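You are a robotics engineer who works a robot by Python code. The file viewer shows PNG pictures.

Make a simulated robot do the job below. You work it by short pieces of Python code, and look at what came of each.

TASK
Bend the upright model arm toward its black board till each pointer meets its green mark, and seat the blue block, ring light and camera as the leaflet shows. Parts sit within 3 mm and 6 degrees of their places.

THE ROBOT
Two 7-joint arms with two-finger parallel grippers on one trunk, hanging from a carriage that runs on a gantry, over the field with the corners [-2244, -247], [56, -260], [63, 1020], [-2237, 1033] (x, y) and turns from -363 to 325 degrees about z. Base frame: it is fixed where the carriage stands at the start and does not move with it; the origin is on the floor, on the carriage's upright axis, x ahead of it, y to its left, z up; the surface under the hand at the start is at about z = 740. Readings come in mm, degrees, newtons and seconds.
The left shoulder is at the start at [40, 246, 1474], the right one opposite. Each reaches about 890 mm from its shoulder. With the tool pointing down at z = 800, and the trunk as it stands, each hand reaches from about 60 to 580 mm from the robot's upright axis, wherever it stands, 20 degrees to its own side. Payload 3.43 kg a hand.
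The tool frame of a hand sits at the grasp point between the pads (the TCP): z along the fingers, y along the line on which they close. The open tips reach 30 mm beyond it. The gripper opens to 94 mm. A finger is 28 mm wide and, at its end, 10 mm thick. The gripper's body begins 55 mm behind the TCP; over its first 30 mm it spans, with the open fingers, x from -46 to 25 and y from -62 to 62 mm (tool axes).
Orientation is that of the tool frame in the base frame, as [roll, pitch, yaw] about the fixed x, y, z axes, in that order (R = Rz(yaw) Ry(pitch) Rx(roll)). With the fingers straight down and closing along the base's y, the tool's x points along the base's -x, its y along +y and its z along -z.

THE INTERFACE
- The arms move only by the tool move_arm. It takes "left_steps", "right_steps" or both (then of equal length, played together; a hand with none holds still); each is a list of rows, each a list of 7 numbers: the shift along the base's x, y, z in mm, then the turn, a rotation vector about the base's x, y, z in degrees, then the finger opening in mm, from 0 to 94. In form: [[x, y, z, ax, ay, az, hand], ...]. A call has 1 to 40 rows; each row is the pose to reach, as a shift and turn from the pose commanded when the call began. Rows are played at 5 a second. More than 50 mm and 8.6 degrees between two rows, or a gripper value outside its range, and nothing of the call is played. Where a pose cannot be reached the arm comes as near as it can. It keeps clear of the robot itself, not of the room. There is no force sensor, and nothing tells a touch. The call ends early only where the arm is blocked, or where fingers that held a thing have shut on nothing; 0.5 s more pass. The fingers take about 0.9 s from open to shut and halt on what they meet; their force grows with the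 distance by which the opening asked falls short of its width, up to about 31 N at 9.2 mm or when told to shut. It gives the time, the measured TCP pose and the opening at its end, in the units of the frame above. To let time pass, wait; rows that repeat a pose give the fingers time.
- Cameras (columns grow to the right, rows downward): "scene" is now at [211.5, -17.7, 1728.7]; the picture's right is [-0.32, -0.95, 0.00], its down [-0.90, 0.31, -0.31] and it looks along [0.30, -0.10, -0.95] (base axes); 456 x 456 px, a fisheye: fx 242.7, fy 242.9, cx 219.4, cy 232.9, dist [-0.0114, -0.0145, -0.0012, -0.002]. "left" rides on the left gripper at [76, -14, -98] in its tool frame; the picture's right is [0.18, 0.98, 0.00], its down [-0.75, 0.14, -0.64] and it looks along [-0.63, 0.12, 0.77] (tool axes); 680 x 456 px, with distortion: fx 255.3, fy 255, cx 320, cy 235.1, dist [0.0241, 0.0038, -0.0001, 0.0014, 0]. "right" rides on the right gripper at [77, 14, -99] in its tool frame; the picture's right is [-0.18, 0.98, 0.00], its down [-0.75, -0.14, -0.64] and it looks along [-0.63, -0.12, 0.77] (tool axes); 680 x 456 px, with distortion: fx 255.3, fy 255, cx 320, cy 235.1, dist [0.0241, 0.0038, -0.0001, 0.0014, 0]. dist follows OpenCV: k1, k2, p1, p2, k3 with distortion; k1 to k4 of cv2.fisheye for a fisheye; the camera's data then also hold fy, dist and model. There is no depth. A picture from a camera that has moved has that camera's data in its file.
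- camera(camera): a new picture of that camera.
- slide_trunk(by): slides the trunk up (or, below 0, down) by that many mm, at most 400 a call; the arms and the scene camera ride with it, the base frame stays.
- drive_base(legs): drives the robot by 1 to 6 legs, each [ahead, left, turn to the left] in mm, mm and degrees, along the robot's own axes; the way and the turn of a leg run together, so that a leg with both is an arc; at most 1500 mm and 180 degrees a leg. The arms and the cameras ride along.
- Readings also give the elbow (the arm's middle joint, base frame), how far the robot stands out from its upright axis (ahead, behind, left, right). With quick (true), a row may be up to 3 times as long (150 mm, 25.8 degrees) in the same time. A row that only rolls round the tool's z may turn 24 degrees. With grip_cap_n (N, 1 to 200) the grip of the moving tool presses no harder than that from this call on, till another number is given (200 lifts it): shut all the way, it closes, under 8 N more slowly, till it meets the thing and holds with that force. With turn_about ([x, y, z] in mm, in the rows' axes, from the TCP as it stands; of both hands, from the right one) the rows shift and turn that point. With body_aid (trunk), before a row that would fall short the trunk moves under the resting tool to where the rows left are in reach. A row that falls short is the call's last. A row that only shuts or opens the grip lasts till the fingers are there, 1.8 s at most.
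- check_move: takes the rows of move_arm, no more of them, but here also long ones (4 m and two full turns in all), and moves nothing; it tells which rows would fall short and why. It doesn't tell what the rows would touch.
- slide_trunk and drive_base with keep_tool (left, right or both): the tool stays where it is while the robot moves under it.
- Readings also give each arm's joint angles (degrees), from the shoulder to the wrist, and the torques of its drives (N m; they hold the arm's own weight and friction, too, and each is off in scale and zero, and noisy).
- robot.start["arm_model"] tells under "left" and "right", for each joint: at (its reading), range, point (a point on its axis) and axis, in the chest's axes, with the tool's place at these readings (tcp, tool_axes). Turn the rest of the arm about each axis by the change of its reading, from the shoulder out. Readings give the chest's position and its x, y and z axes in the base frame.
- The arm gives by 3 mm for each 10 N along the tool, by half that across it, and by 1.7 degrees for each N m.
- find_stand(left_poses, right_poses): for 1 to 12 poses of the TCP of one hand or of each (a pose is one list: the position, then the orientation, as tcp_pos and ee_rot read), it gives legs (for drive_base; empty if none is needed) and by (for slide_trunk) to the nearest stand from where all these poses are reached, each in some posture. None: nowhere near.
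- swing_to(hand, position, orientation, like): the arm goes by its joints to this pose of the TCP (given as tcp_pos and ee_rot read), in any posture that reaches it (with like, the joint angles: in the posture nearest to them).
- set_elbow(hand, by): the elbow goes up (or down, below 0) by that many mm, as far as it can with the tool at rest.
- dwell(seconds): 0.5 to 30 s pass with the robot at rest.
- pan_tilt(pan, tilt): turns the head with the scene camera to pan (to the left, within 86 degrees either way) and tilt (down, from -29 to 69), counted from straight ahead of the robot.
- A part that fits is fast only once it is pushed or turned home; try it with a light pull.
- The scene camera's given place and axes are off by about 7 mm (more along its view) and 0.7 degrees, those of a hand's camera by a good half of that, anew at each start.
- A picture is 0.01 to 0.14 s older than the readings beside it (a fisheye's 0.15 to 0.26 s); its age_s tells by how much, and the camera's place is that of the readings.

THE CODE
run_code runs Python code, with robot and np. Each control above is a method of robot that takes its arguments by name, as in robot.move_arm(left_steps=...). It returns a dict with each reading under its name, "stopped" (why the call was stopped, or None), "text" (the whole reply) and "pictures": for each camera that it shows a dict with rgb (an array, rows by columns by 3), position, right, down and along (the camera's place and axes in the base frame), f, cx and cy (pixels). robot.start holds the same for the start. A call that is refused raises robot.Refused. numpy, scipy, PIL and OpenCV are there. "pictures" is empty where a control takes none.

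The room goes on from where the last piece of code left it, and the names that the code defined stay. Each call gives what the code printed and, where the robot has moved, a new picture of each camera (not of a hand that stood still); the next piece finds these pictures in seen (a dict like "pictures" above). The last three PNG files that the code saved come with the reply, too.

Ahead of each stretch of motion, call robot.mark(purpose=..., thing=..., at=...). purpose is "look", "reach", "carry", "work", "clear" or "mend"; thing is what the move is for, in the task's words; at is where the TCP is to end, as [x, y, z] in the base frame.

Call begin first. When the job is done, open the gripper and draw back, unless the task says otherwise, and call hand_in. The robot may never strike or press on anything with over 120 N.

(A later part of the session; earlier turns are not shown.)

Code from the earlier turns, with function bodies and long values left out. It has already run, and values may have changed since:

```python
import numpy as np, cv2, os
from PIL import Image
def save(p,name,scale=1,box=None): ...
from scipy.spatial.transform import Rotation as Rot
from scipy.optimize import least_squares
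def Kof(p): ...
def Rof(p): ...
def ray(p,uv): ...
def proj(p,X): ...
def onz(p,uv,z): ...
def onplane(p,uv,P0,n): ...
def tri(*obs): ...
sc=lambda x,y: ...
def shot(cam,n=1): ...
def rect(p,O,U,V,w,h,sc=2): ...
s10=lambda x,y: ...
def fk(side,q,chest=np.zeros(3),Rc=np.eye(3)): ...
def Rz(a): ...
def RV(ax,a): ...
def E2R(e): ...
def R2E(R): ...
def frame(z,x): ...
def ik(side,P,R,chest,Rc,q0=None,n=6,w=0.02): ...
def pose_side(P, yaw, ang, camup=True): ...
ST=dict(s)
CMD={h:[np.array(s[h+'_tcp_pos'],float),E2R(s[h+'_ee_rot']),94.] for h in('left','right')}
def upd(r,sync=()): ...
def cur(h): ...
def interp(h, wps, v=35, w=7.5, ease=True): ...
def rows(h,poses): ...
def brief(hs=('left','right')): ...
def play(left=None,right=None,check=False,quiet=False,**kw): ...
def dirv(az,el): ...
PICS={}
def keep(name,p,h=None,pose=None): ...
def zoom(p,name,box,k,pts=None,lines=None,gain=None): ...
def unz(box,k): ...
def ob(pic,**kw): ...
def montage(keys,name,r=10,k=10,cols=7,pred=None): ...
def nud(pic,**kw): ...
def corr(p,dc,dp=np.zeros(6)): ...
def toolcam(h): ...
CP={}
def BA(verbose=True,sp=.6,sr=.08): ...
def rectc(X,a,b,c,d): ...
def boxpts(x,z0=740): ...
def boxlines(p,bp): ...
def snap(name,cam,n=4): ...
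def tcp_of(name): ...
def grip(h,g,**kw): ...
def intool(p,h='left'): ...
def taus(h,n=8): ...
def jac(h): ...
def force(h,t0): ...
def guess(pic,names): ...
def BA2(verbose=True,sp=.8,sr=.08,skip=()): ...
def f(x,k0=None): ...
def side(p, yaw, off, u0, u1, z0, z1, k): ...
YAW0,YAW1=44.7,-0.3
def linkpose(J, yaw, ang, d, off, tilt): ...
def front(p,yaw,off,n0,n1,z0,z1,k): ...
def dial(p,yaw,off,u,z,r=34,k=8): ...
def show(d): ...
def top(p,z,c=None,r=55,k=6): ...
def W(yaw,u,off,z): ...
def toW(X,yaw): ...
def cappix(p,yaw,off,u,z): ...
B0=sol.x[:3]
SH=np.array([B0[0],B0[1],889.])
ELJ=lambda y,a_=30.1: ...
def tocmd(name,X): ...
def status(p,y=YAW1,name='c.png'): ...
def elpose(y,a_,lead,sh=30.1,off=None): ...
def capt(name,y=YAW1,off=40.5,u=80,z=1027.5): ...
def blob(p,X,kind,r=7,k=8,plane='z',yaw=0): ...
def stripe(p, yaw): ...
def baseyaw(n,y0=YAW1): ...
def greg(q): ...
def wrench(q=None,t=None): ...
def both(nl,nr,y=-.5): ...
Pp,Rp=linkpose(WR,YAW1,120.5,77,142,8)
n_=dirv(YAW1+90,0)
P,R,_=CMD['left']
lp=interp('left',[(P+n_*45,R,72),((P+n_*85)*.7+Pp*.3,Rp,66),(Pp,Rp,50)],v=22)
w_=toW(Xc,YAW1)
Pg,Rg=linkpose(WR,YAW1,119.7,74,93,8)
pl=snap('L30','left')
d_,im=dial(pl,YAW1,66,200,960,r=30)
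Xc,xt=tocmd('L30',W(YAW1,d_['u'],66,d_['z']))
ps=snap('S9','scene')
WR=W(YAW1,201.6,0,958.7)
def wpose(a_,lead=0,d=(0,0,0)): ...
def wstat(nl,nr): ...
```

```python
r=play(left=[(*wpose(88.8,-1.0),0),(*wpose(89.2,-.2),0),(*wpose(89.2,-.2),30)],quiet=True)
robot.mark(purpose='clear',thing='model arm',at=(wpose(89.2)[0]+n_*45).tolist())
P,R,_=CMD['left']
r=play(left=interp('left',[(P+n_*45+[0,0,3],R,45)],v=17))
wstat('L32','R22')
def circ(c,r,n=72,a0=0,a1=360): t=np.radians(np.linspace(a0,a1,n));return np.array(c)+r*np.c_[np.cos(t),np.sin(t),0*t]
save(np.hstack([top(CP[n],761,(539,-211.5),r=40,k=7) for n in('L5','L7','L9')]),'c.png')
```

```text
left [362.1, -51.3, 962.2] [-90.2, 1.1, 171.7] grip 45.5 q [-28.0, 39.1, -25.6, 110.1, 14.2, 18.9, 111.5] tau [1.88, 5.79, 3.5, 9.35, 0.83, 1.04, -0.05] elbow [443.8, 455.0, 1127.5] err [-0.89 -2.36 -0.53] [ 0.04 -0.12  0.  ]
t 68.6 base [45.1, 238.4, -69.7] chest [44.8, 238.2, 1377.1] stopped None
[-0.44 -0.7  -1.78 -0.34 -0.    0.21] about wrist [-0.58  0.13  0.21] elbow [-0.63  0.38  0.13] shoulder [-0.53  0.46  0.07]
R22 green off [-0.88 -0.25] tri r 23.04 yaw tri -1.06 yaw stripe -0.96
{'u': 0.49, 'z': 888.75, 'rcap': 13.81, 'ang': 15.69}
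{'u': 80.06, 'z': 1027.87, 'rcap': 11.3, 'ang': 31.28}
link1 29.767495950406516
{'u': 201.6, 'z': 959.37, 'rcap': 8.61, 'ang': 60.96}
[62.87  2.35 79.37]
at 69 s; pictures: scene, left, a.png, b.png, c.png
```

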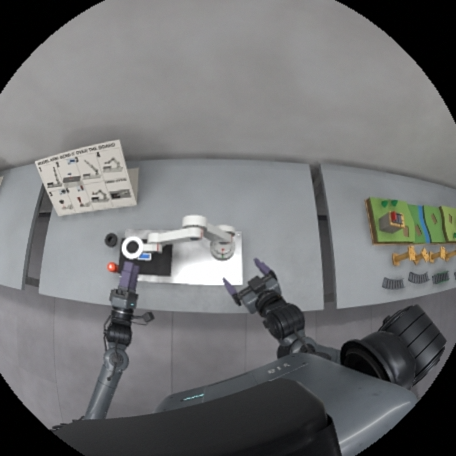

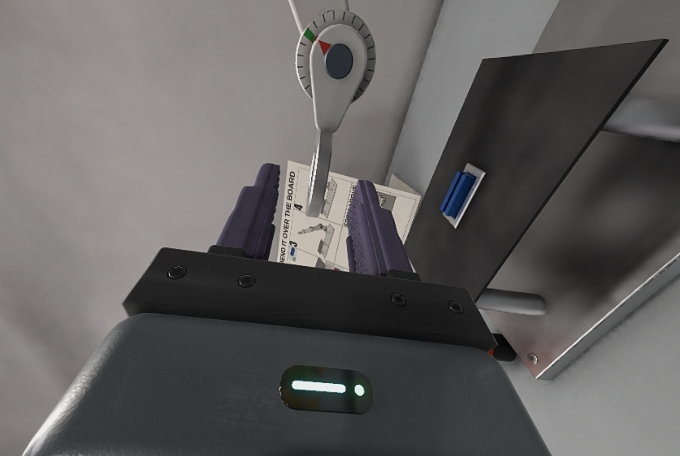

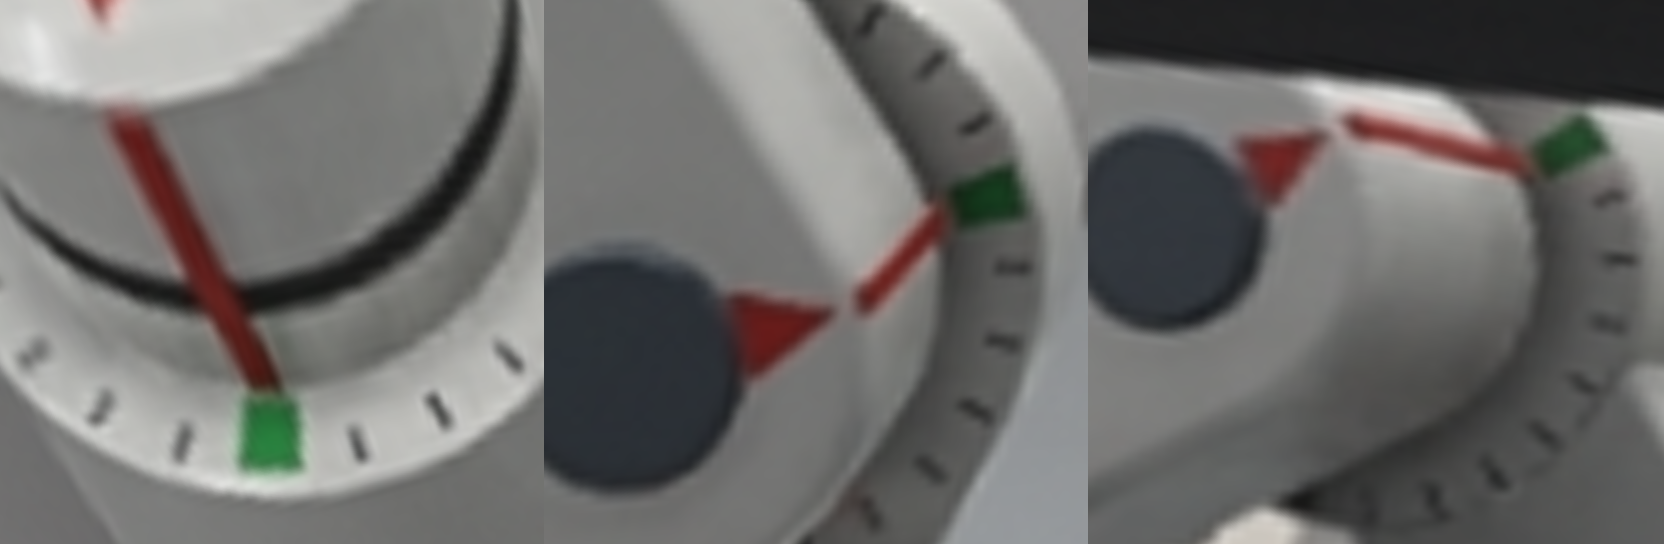

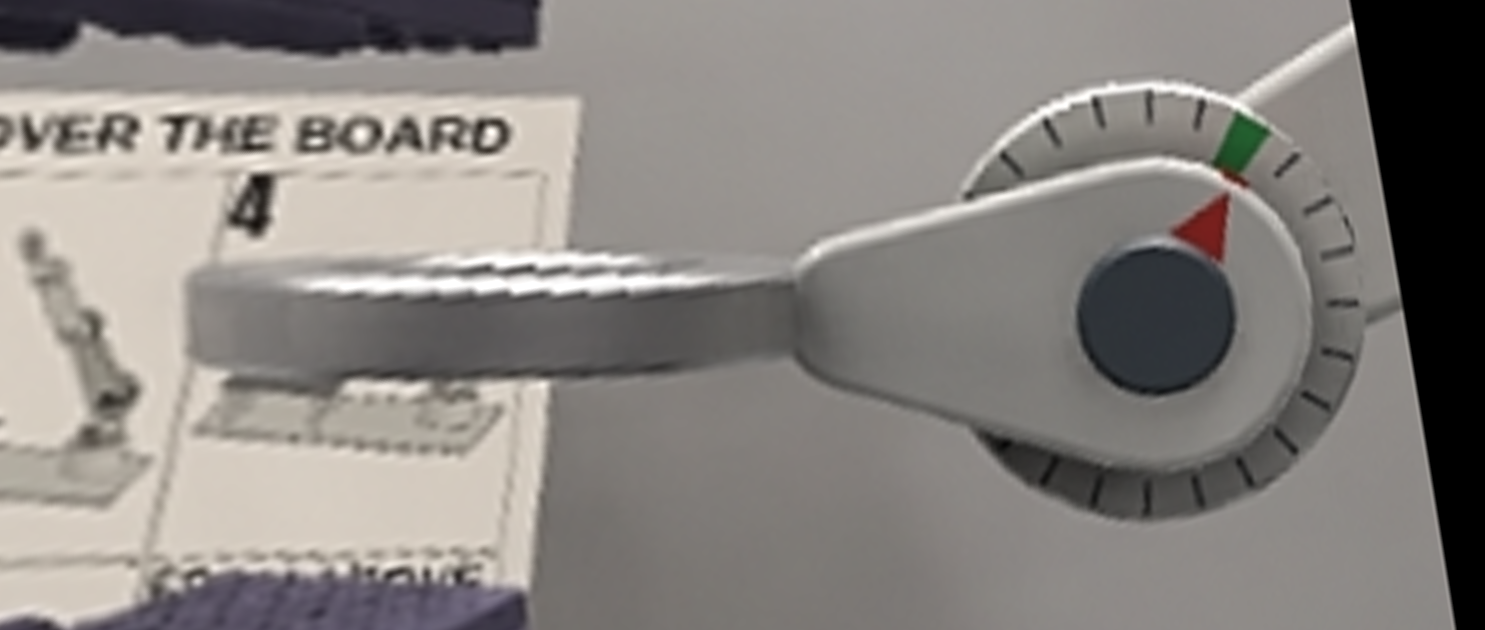

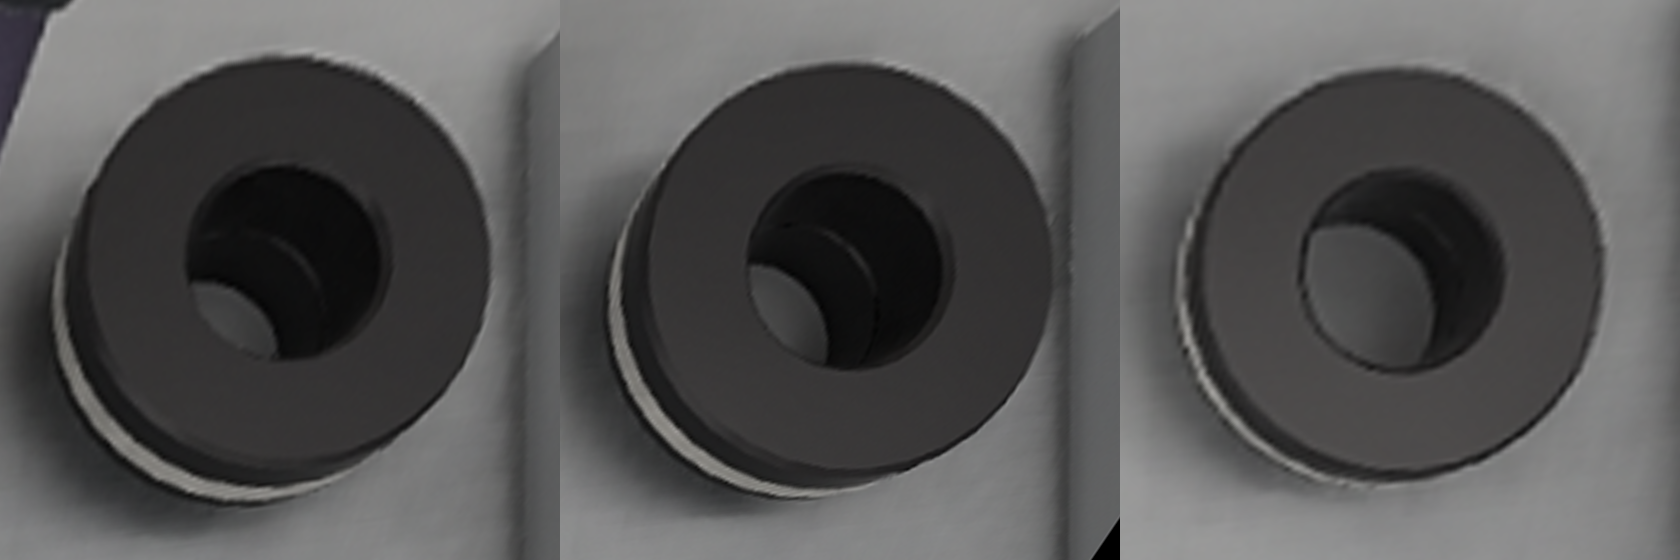

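```python
Rd=frame((0,0,-1),(-1,0,0))
RG=np.array([539.6,-212.])
robot.mark(purpose='reach',thing='ring light',at=[539.6,-212,784])
lp=interp('left',[((440,-48,955),frame(dirv(-90,-20),(-1,0,0)),60),((520,-90,915),frame(dirv(-90,-55),(-1,0,0)),75),((540,-190,850),frame(dirv(-90,-86),(-1,0,0)),80),((*RG,815),Rd,80)],v=30,w=7.5)
play(left=lp+[(np.array((*RG,783)),Rd,80)],check=True)
r=play(left=lp)
pl=snap('L33','left');print(tcp_of('L33')[0])
save(top(pl,765,RG,r=50,k=9),'a.png')
```

```text
CHECK 15 every row is in reach
left [541.2, -212.3, 815.5] [179.9, 0.0, -179.9] grip 80.1 q [52.5, 13.9, -32.8, 16.2, -53.8, -46.8, 126.3] tau [22.01, 2.92, 2.41, 7.05, -0.07, 0.07, -0.05] elbow [449.4, 48.7, 1193.8] err [ 1.6 -0.3  0.5] [0.1 0.  0.1]
t 72.0 base [45.2, 238.5, -69.7] chest [45.2, 238.5, 1376.7] stopped None
[ 539.15 -212.23  814.52]
at 72 s; pictures: scene, left, a.png
```

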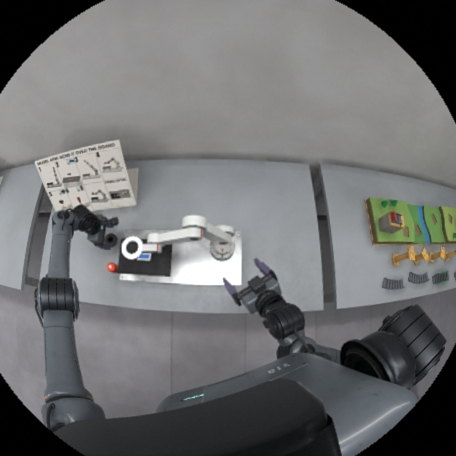

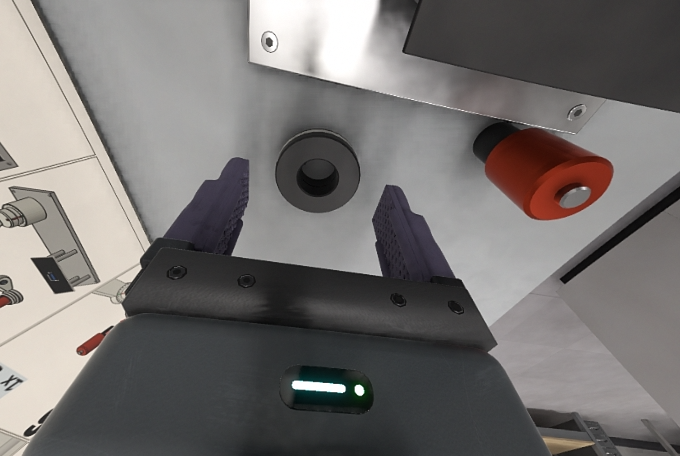

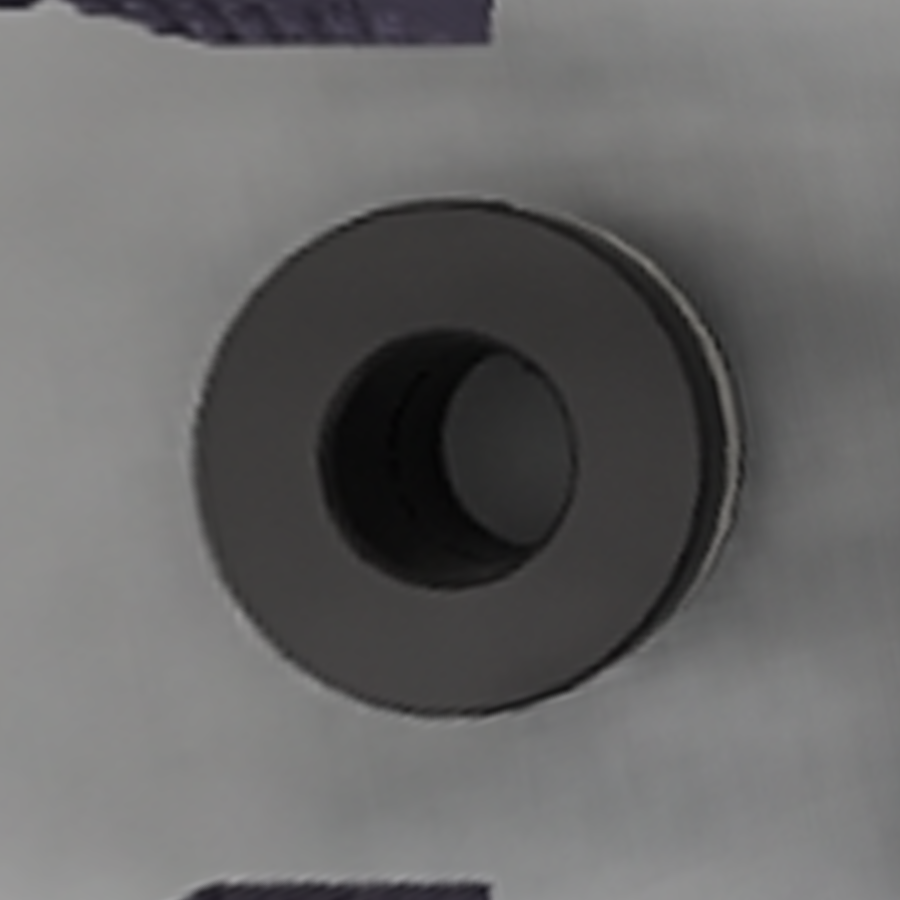

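```python
r=play(left=interp('left',[((539.8,-211.2,784.5),Rd,74)],v=12))
pl=snap('L34','left');print(tcp_of('L34')[0])
def ttop(p,z,r=50,k=9,c=(0,0)): return rect(intool(p),(c[0]+r,c[1]-r,z),(0,1,0),(-1,0,0),2*r,2*r,k)
im=ttop(pl,19.5);save(im,'a.png')
m=cv2.cvtColor(im,cv2.COLOR_RGB2GRAY)[:,400:500].mean(1)<75;ys=np.where(m[100:800])[0]+100;print(ys.min(),ys.max())
if abs(ys.max()-711)<30:
    r=grip('left',0,grip_cap_n=20);pl=snap('L35','left');save(ttop(pl,19.5),'b.png')
```

```text
left [540.3, -209.0, 784.4] [179.9, 0.0, -180.0] grip 76.3 q [51.7, 10.2, -21.2, 8.0, -37.3, -50.4, 105.9] tau [22.66, 2.22, 1.37, 7.04, 0.04, -0.06, -0.09] elbow [432.5, 40.4, 1191.2] err [ 0.5  2.2 -0.1] [0.1 0.  0. ]
t 73.2 base [45.2, 238.4, -69.7] chest [45.0, 238.2, 1376.7] stopped None
[ 538.49 -210.97  785.38]
133 707
left [539.8, -209.2, 784.7] [179.8, -0.1, -180.0] grip 56.9 q [51.7, 10.1, -21.0, 7.9, -37.2, -50.6, 105.6] tau [22.18, 2.36, 1.32, 6.92, 0.07, -0.1, -0.06] elbow [431.8, 41.0, 1194.5] err [0.  2.  0.2] [ 0.2  0.1 -0. ]
t 74.5 base [45.2, 238.4, -69.7] chest [44.9, 238.2, 1376.7] stopped None
at 75 s; pictures: scene, left, a.png, b.png
```

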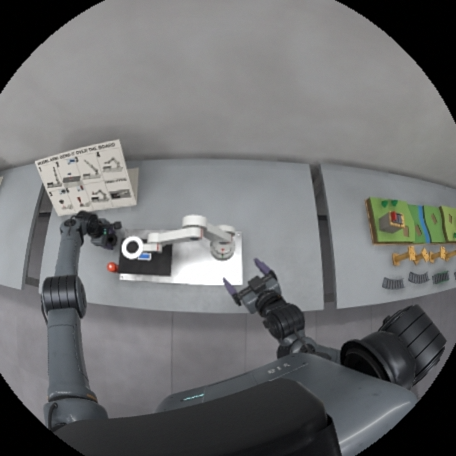

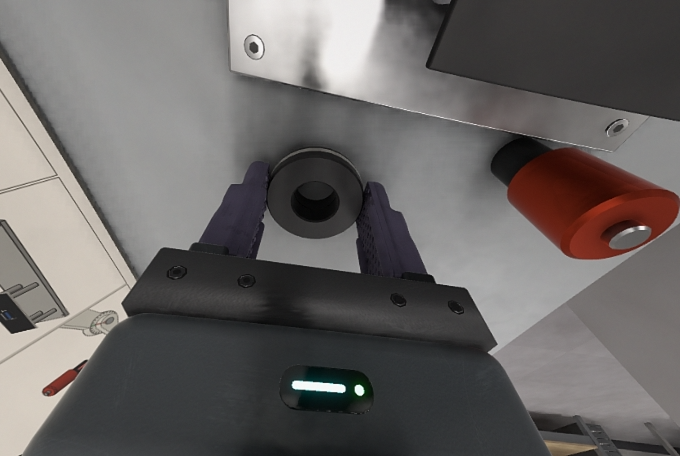

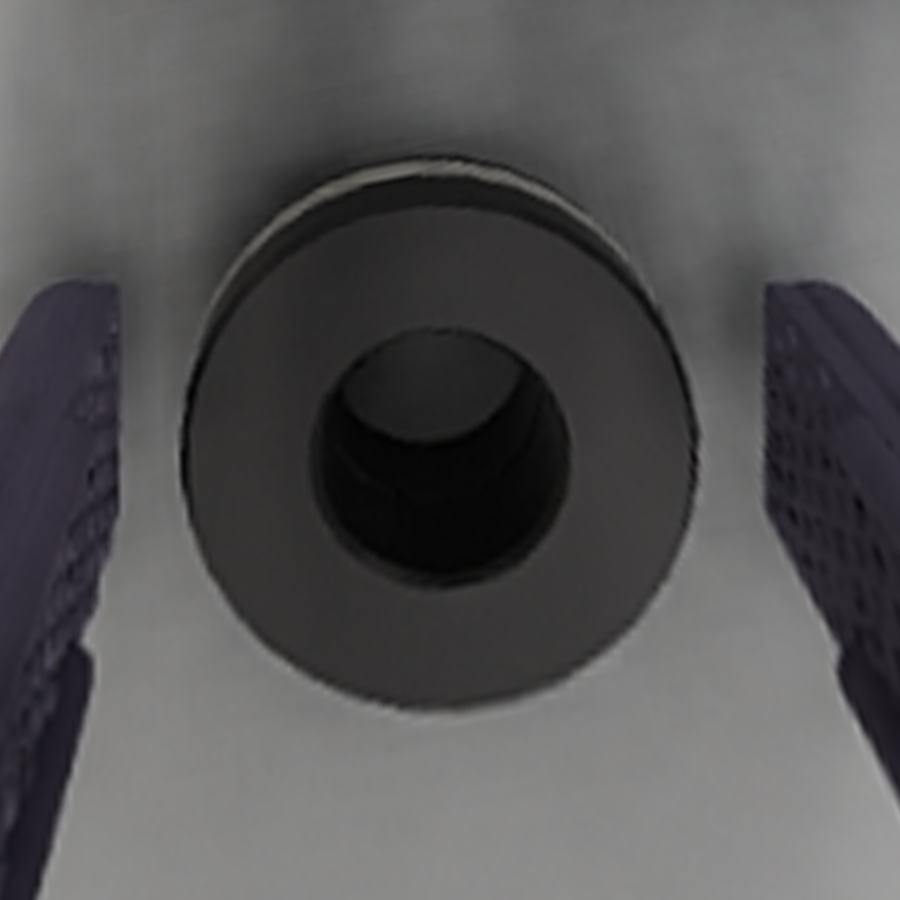

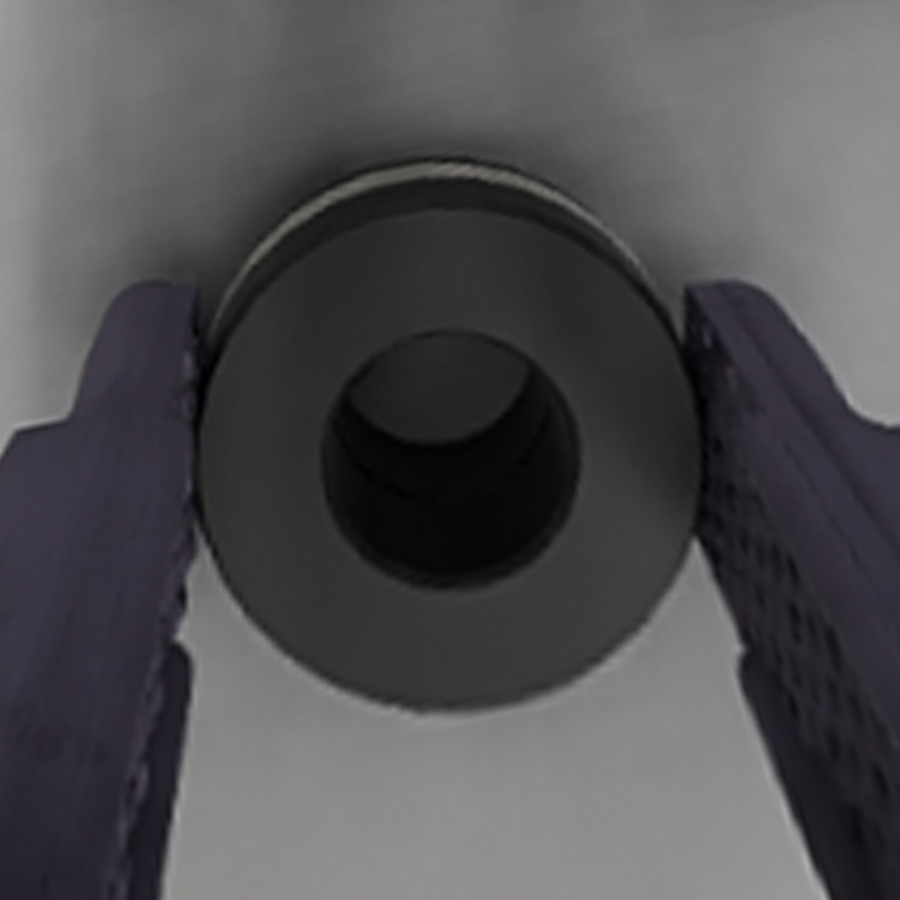

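```python
HO=W(YAW1,276,51.8,964.5);print(HO)
robot.mark(purpose='carry',thing='ring light',at=[float(HO[0]),float(HO[1]),998])
r=upd(robot.slide_trunk(by=135,keep_tool='right'),sync=('left','right'));brief()
def sync(name):
    h=PICS[name]['hand'];P,R=tcp_of(name);P2,R2_=cur(h)
    CMD[h][0]=(P+P2)/2;CMD[h][1]=Rot.from_matrix([R,R2_]).mean().as_matrix()
pl=snap('L36','left');sync('L36');pr=snap('R23','right');sync('R23')
lp=interp('left',[((510,-195,995),Rd,0),((455,-170,1040),Rd,0),((HO[0],HO[1],1050),Rd,0)],v=26)
r=play(left=lp)
pl=snap('L37','left');print(tcp_of('L37')[0]);tl0=np.array(ST['left_joint torques']);print(wrench())
save(ttop(pl,85.5,r=60,k=8),'a.png');save(ttop(pl,19.5),'b.png')
```

```text
[ 362.95 -135.14  964.5 ]
left [538.6, -209.4, 919.1] [179.8, -0.1, -180.0] grip 56.8 q [51.4, 10.3, -20.9, 8.7, -37.6, -50.9, 106.1] tau [22.79, 3.23, 1.26, 7.16, -0.14, 0.02, 0.01] elbow [434.9, 42.8, 1327.3] err [0. 0. 0.] [0. 0. 0.]
right [26.8, -49.6, 989.6] [179.9, 48.1, 122.1] grip 93.9 q [-31.2, 27.6, -46.4, 116.2, 38.0, -27.2, 5.4] tau [0.46, 0.33, -2.06, 9.04, 0.03, 0.54, -0.31] elbow [-348.2, 203.8, 1236.1] err [0. 0. 0.] [0. 0. 0.]
t 77.1 base [45.2, 238.4, -69.7] chest [44.4, 240.9, 1511.8] stopped None
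left [363.8, -133.9, 1048.3] [-180.0, 0.0, -180.0] grip 56.8 q [6.7, -2.4, -8.2, 97.3, -5.9, -104.3, 83.7] tau [12.71, -2.0, -0.6, 10.04, 0.02, 0.12, 0.01] elbow [296.9, 216.5, 1180.0] err [ 0.85  1.24 -1.7 ] [-0. -0.  0.]
t 81.0 base [45.2, 238.4, -69.7] chest [45.6, 240.3, 1512.0] stopped None
[ 363.44 -135.66 1049.03]
[-0.03 -2.11 -0.09  0.21  0.11  0.02]
at 81 s; pictures: scene, left, a.png, b.png
```

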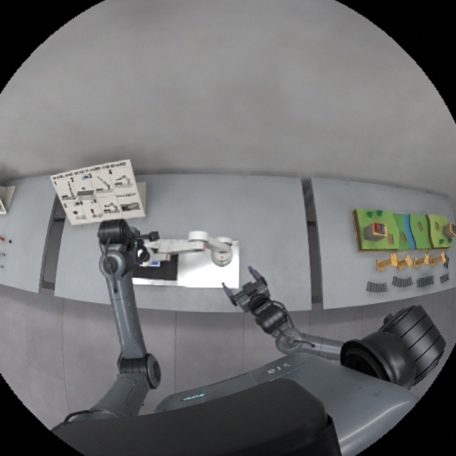

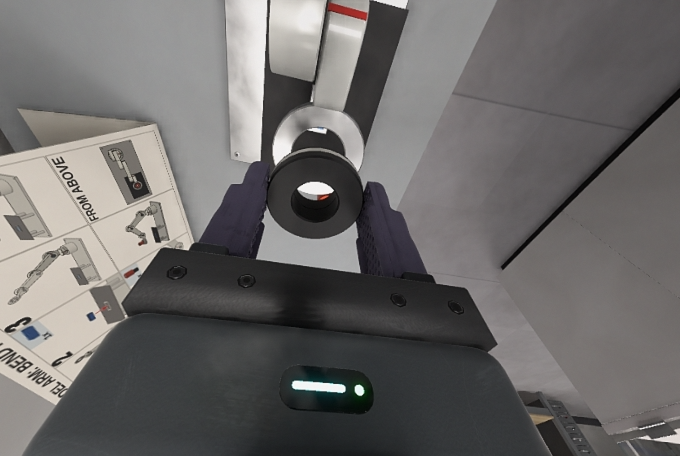

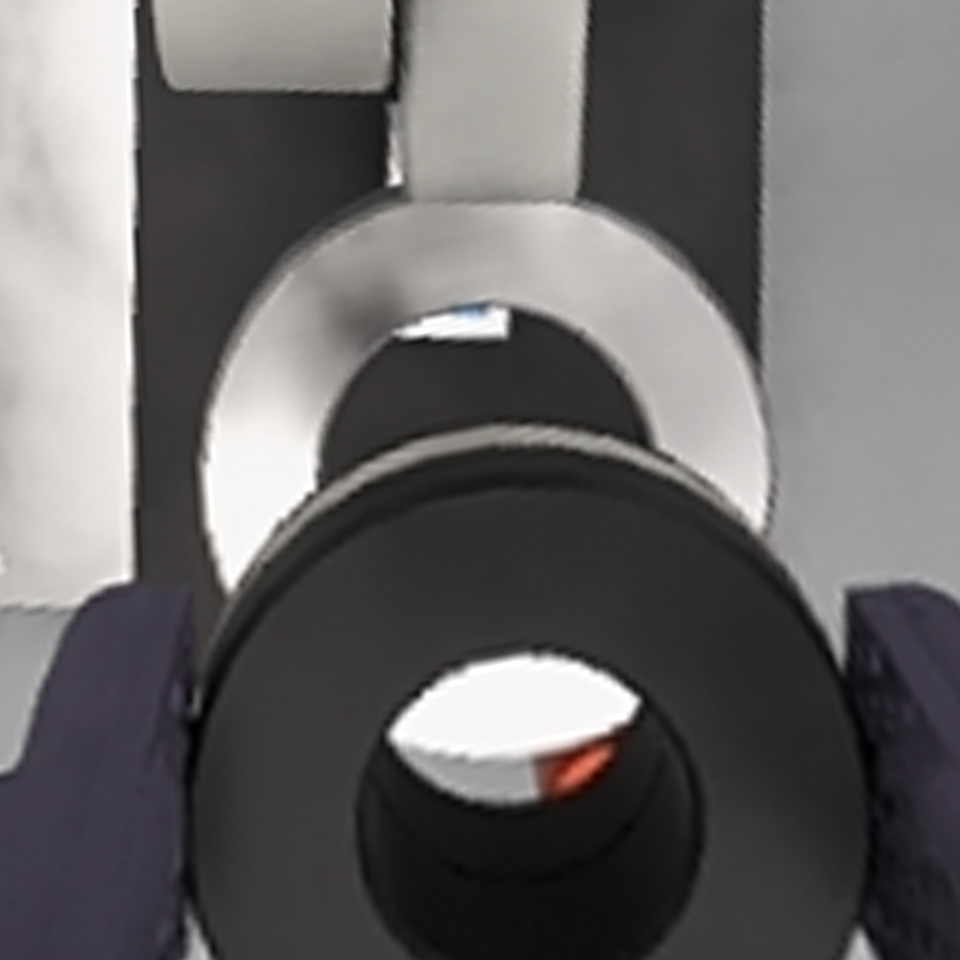

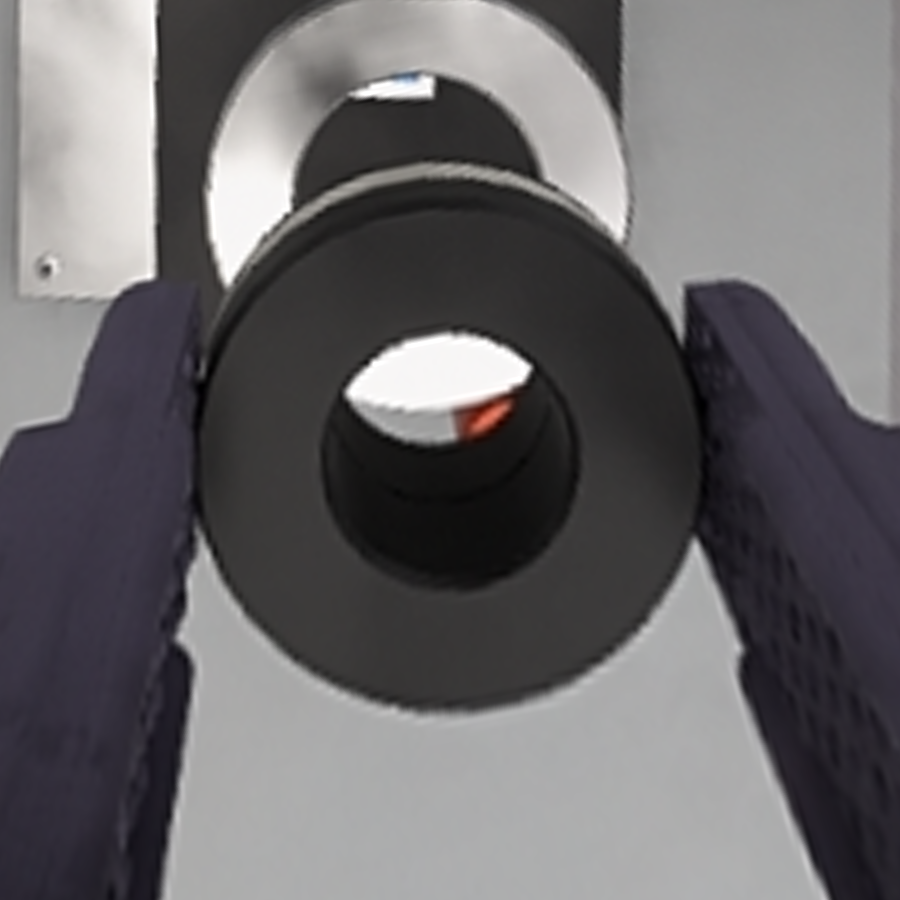

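```python
from scipy.ndimage import map_coordinates,gaussian_filter1d
def edges(q,c,r,z,angs,sign,w=2.5):
    g=cv2.cvtColor(q['rgb'],cv2.COLOR_RGB2GRAY).astype(float) if 'gray' not in q else q['gray'];out=[]
    rs=np.arange(r-w,r+w,.05)
    for a_ in angs:
        d=dirv(a_,0);uv=proj(q,np.array([c[0],c[1],z])+rs[:,None]*d)
        pr_=gaussian_filter1d(map_coordinates(g,[uv[:,1],uv[:,0]],order=3),4,order=1)*sign
        out.append(np.array(c[:2])+rs[np.argmax(pr_)]*d[:2])
    return np.array(out)
def cfit(E,c,r,fix=False):
    s_=least_squares(lambda x:np.linalg.norm(E-x[:2],axis=1)-(r if fix else x[2]),[c[0],c[1],r],loss='cauchy',f_scale=.2)
    return s_.x,round(float(np.median(abs(s_.fun))),2)
q=intool(pl)
print('ring outer',cfit(edges(q,(-1.1,0),28.4,20,np.arange(115,246,4),1),(-1,0),28.4),'hole',cfit(edges(q,(-1.2,0),14.3,20,np.r_[np.arange(70,291,6)],1,1.2),(-1,0),14.3))
print('holder outer',cfit(edges(q,(1.2,1),35.7,84.2,np.r_[np.arange(-112,-75,3),np.arange(165,200,3)],-1,1.5),(1,1),35.7),'inner',cfit(edges(q,(1.2,1),21.3,84.2,np.r_[np.arange(-88,-40,3),np.arange(12,76,3)],1,1.5),(1,1),21.3))
r=play(left=interp('left',[((HO[0]-2.2,HO[1]+.9,1014),Rd,0)],v=14))
pl=snap('L38','left');print(tcp_of('L38')[0]);print(wrench())
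save(ttop(pl,48.5,r=60,k=8),'a.png')
```

```text
ring outer (array([-0.87, -0.13, 28.75]), 0.04) hole (array([-1.5 ,  0.01, 14.51]), 0.06)
holder outer (array([ 1.53,  0.9 , 35.48]), 0.14) inner (array([ 1.12,  0.76, 21.03]), 0.2)
left [364.0, -133.9, 1014.0] [-180.0, 0.0, -180.0] grip 56.8 q [6.0, -1.8, -8.8, 92.8, -5.4, -99.0, 83.9] tau [11.6, -1.53, -0.01, 10.27, -0.07, 0.06, -0.05] elbow [298.9, 222.4, 1181.0] err [3.25 0.34 0.  ] [-0. -0.  0.]
t 82.1 base [45.1, 238.4, -69.7] chest [45.5, 240.3, 1512.0] stopped None
[ 362.21 -134.64 1013.24]
[ 0.23  1.54 -0.   -0.41  0.01 -0.04]
at 82 s; pictures: scene, left, a.png
```

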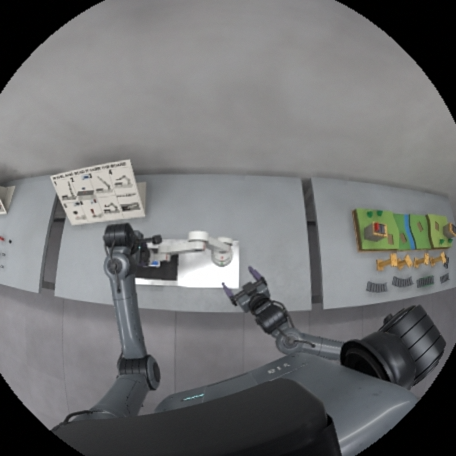

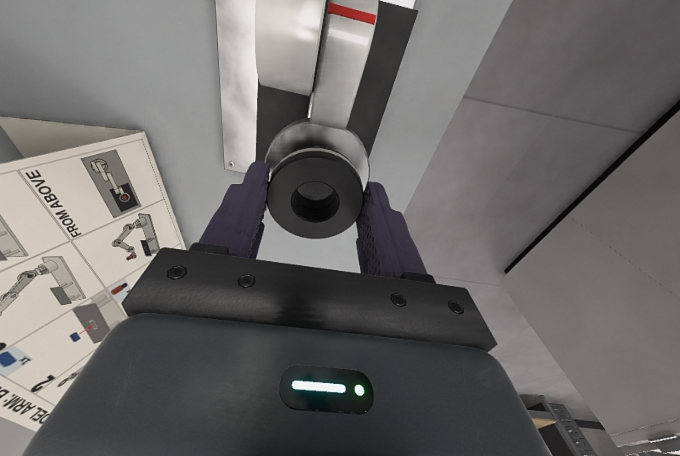

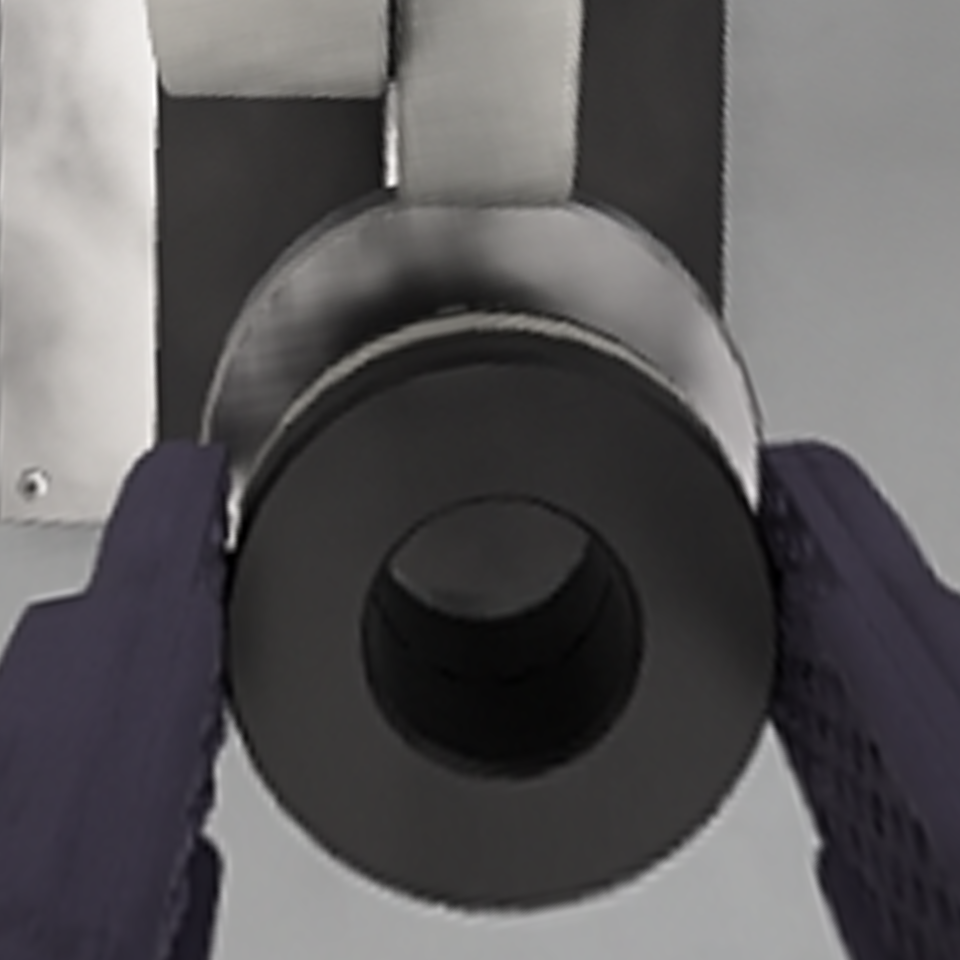

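```python
x_,y_=HO[0]-3.9,HO[1]+.9
r=play(left=[(np.array((x_,y_,z)),Rd,0) for z in(1012.5,1009,1005.5,1002)])
pl=snap('L39','left');print(tcp_of('L39')[0]);print(wrench())
save(ttop(pl,37,r=60,k=8),'a.png')
def rstat(nr):
    pr=snap(nr,'right');p=baseyaw(nr);y=YAW1
    a1=dial(p,y,12,0,889)[0];a2=dial(p,y,40.5,80,1027.5)[0];show(a1);show(a2);print('link1',np.degrees(np.arctan2(a2['u']-a1['u'],a2['z']-a1['z'])));return p
p=rstat('R24');zoom(p,'b.png',(380,170,560,290),6)
```

```text
left [360.6, -134.0, 1002.0] [-180.0, 0.0, -180.0] grip 56.8 q [5.8, -1.6, -9.3, 91.2, -5.2, -97.2, 84.1] tau [11.62, -1.45, -0.03, 10.35, -0.04, 0.09, -0.02] elbow [298.2, 222.3, 1182.3] err [1.55 0.24 0.  ] [-0. -0.  0.]
t 83.2 base [45.1, 238.4, -69.7] chest [45.6, 240.3, 1512.0] stopped None
[ 359.55 -133.36 1002.3 ]
[ 0.18  1.53  0.11 -0.43 -0.11 -0.01]
R24 green off [-0.88  0.18] tri r 23.15 yaw tri -1.36 yaw stripe -0.98
{'u': 0.53, 'z': 888.87, 'rcap': 13.87, 'ang': 15.25}
{'u': 80.14, 'z': 1027.67, 'rcap': 11.22, 'ang': 31.31}
link1 29.83681810650007
at 83 s; pictures: scene, left, a.png, b.png
```

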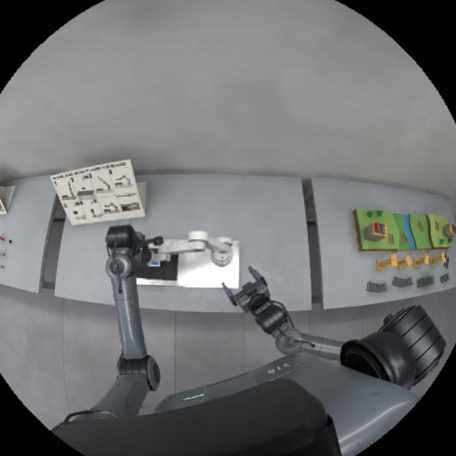

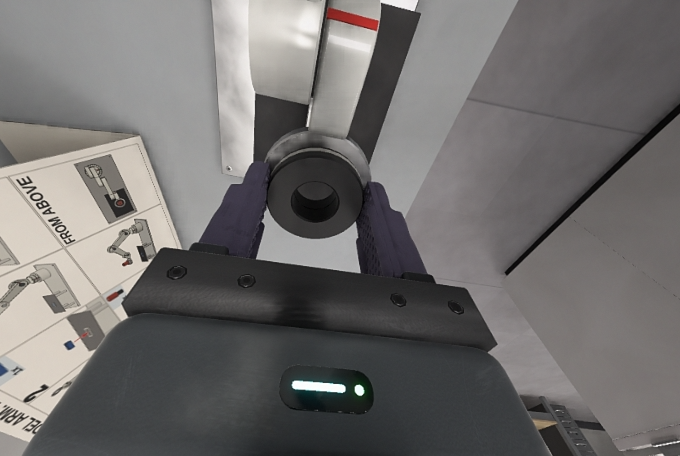

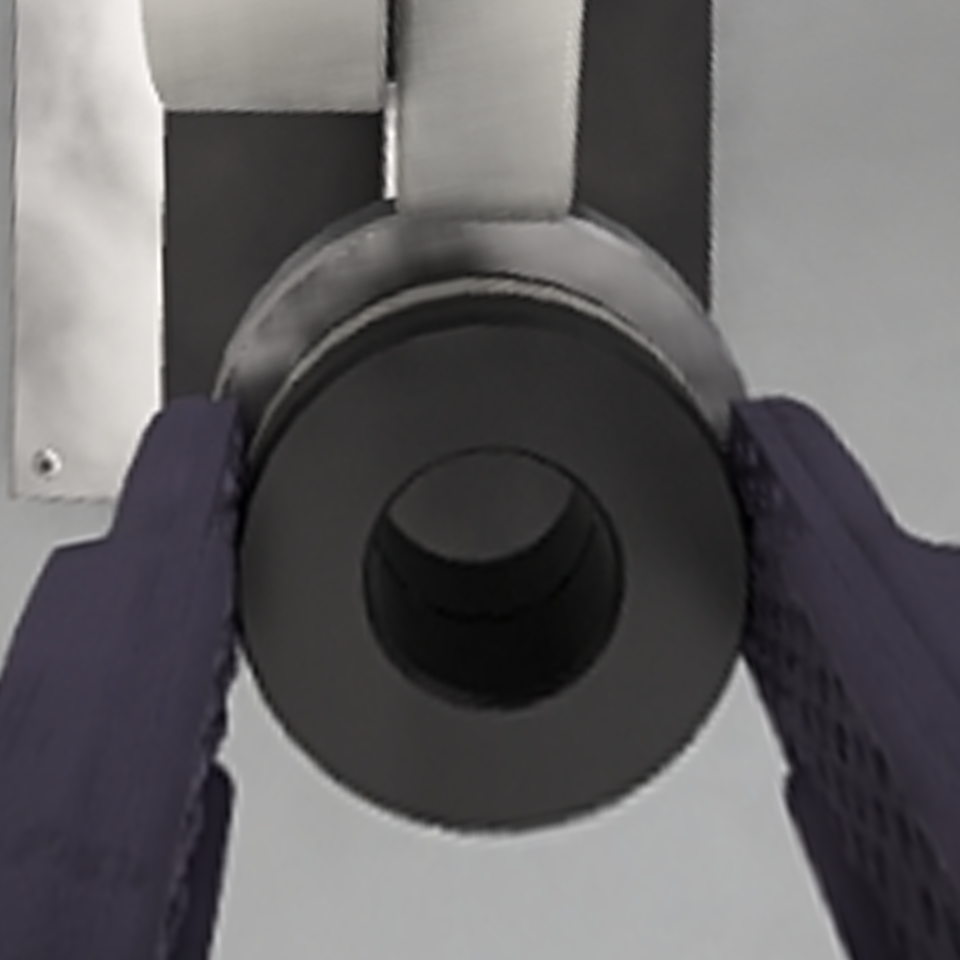

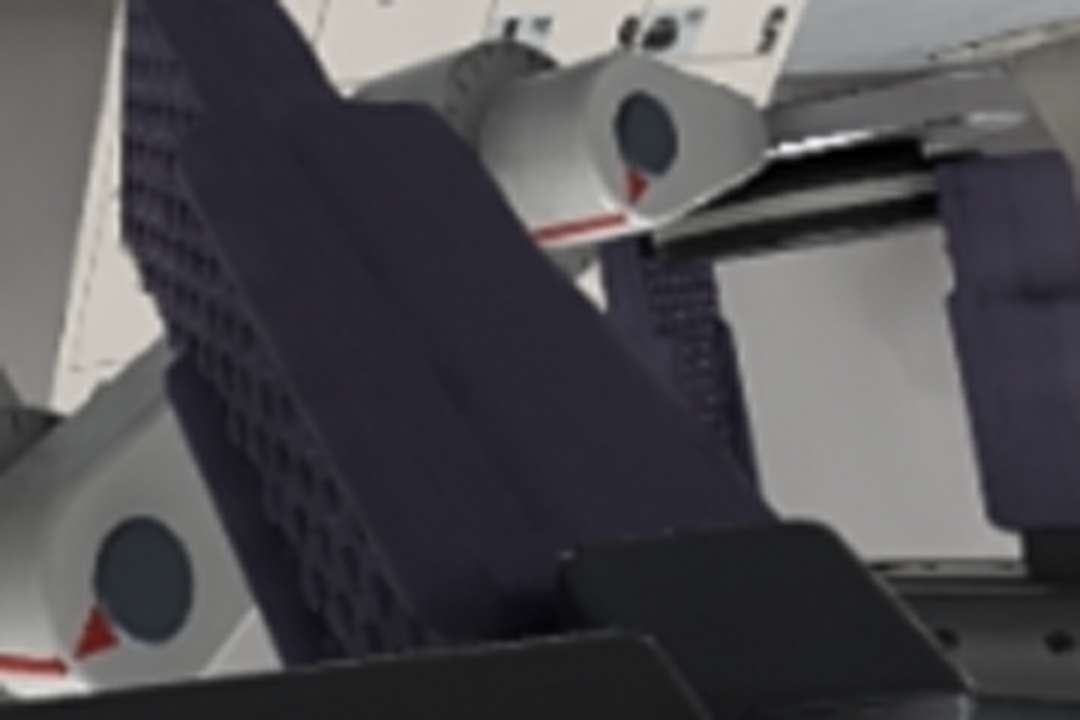

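```python
tl0=np.array(ST['left_joint torques'])
r=play(left=[(np.array((x_,y_,z)),Rd,0) for z in(999,996.3)])
pl=snap('L40','left');print(tcp_of('L40')[0]);print(wrench(),force('left',tl0))
save(ttop(pl,32,r=60,k=8),'a.png')
p=rstat('R25');Image.fromarray(np.vstack([zoom(CP[n],None,(470,170,570,220),10) for n in('R24','R25')])).save('b.png')
```

```text
left [362.3, -134.4, 997.5] [179.9, 0.1, -180.0] grip 56.8 q [5.8, -1.5, -9.4, 90.4, -5.0, -96.5, 84.1] tau [11.22, -0.93, -0.23, 8.58, 0.06, 0.28, 0.0] elbow [298.2, 222.3, 1182.3] err [ 3.25 -0.16  1.2 ] [ 0.1 -0.1  0. ]
t 83.7 base [45.1, 238.4, -69.7] chest [45.6, 240.4, 1512.1] stopped None
[ 360.15 -133.6   997.5 ]
[ 1.09 -3.45 -5.25  0.35 -0.23  0.02] [ 0.59 -1.21 -4.53]
R25 green off [-0.84  0.11] tri r 23.16 yaw tri -1.5 yaw stripe -0.92
{'u': 0.5, 'z': 888.89, 'rcap': 13.87, 'ang': 15.18}
{'u': 80.17, 'z': 1027.73, 'rcap': 11.21, 'ang': 30.91}
link1 29.848324004927463
at 84 s; pictures: scene, left, a.png, b.png
```

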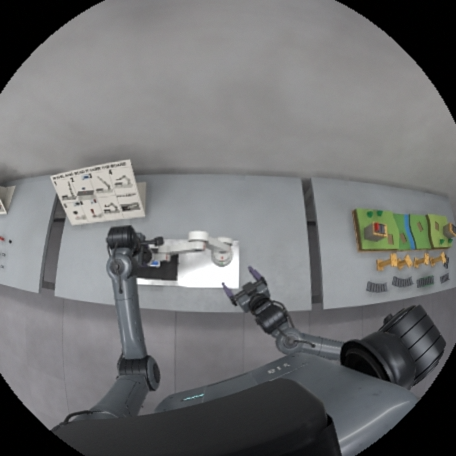

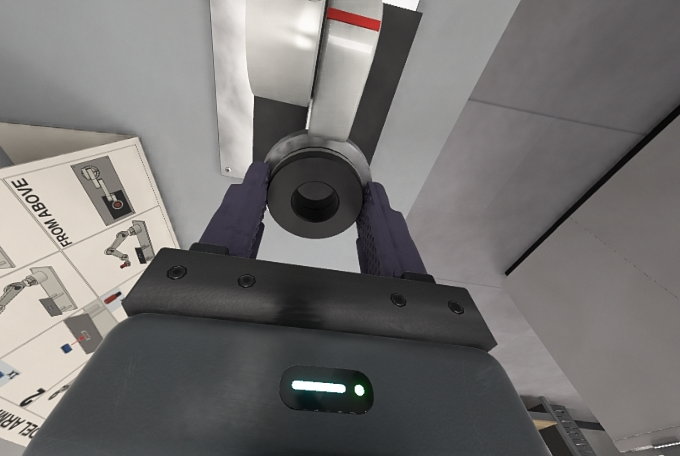

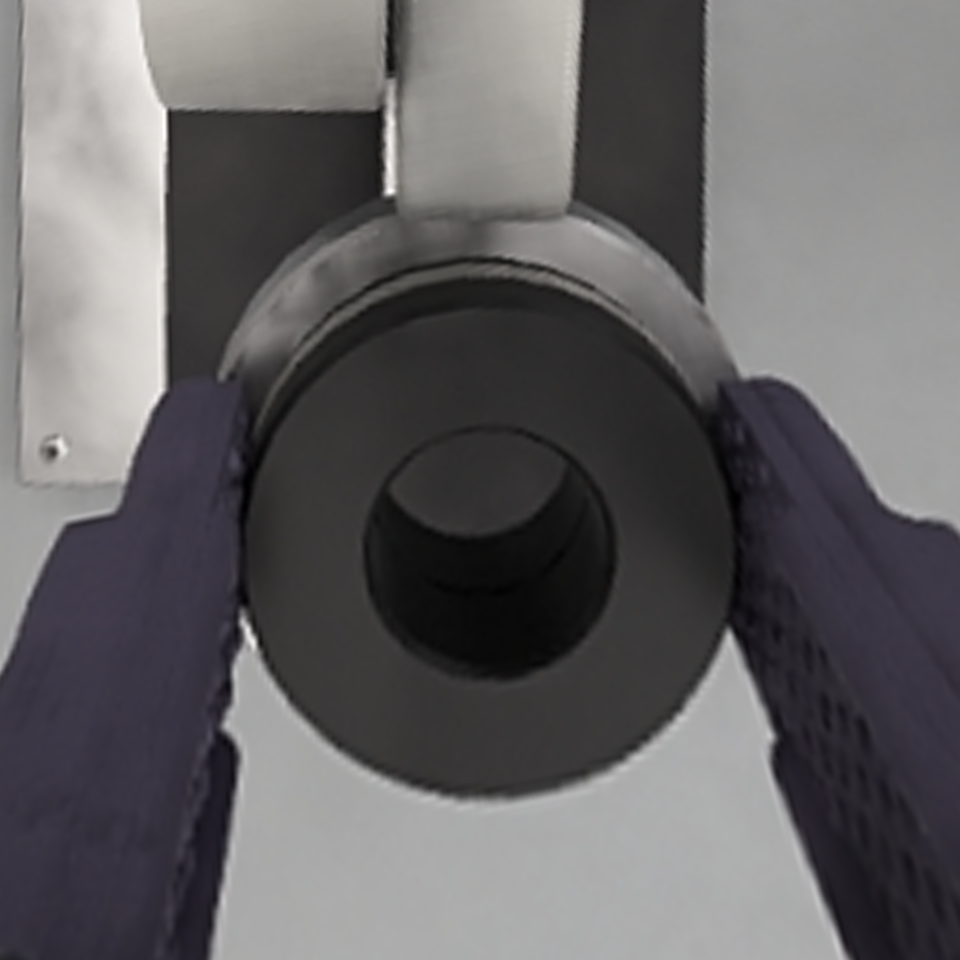

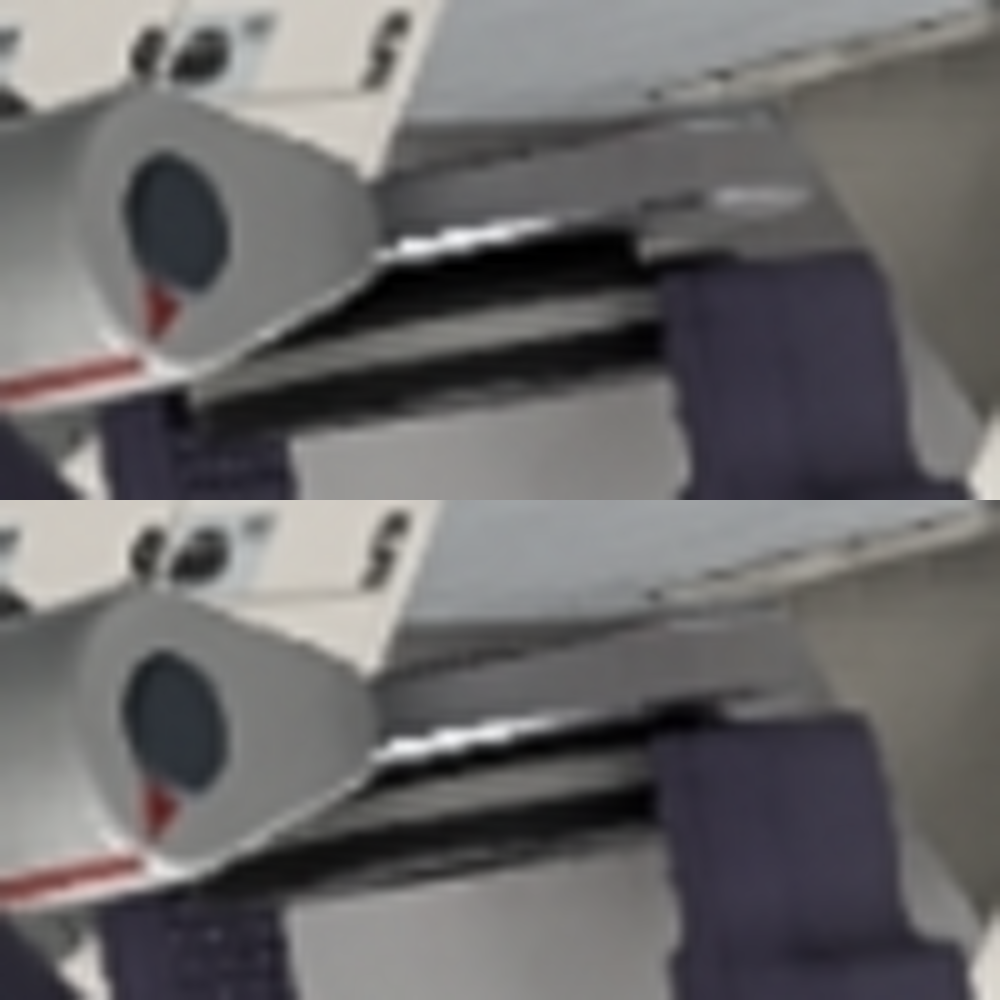

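```python
robot.mark(purpose='work',thing='ring light',at=[float(x_),float(y_),999.5])
r=play(left=[(np.array((x_,y_,999.5)),Rd,0)])
pl=snap('L41','left');print(tcp_of('L41')[0]);print(wrench(),force('left',tl0))
p=rstat('R26');Image.fromarray(np.vstack([zoom(CP[n],None,(470,170,570,220),10) for n in('R25','R26')])).save('b.png')
```

```text
left [362.2, -134.5, 999.2] [-180.0, 0.1, -180.0] grip 56.8 q [5.7, -1.5, -9.5, 90.8, -5.0, -96.6, 84.2] tau [11.57, -2.03, -1.22, 10.31, -0.11, -0.06, 0.01] elbow [299.2, 222.0, 1178.8] err [ 3.15 -0.26 -0.3 ] [-0.  -0.1  0. ]
t 84.2 base [45.2, 238.4, -69.7] chest [45.7, 240.4, 1511.9] stopped None
[ 360.12 -134.6   999.67]
[-2.09  0.72  0.39 -0.11 -0.63  0.03] [-2.02  0.51  0.62]
R26 green off [ 0.44 -2.12] tri r 22.74 yaw tri -1.77 yaw stripe -0.92
{'u': 0.44, 'z': 889.47, 'rcap': 13.98, 'ang': 15.21}
{'u': 80.7, 'z': 1029.08, 'rcap': 11.33, 'ang': 31.18}
link1 29.894043898508325
at 84 s; pictures: scene, b.png
```

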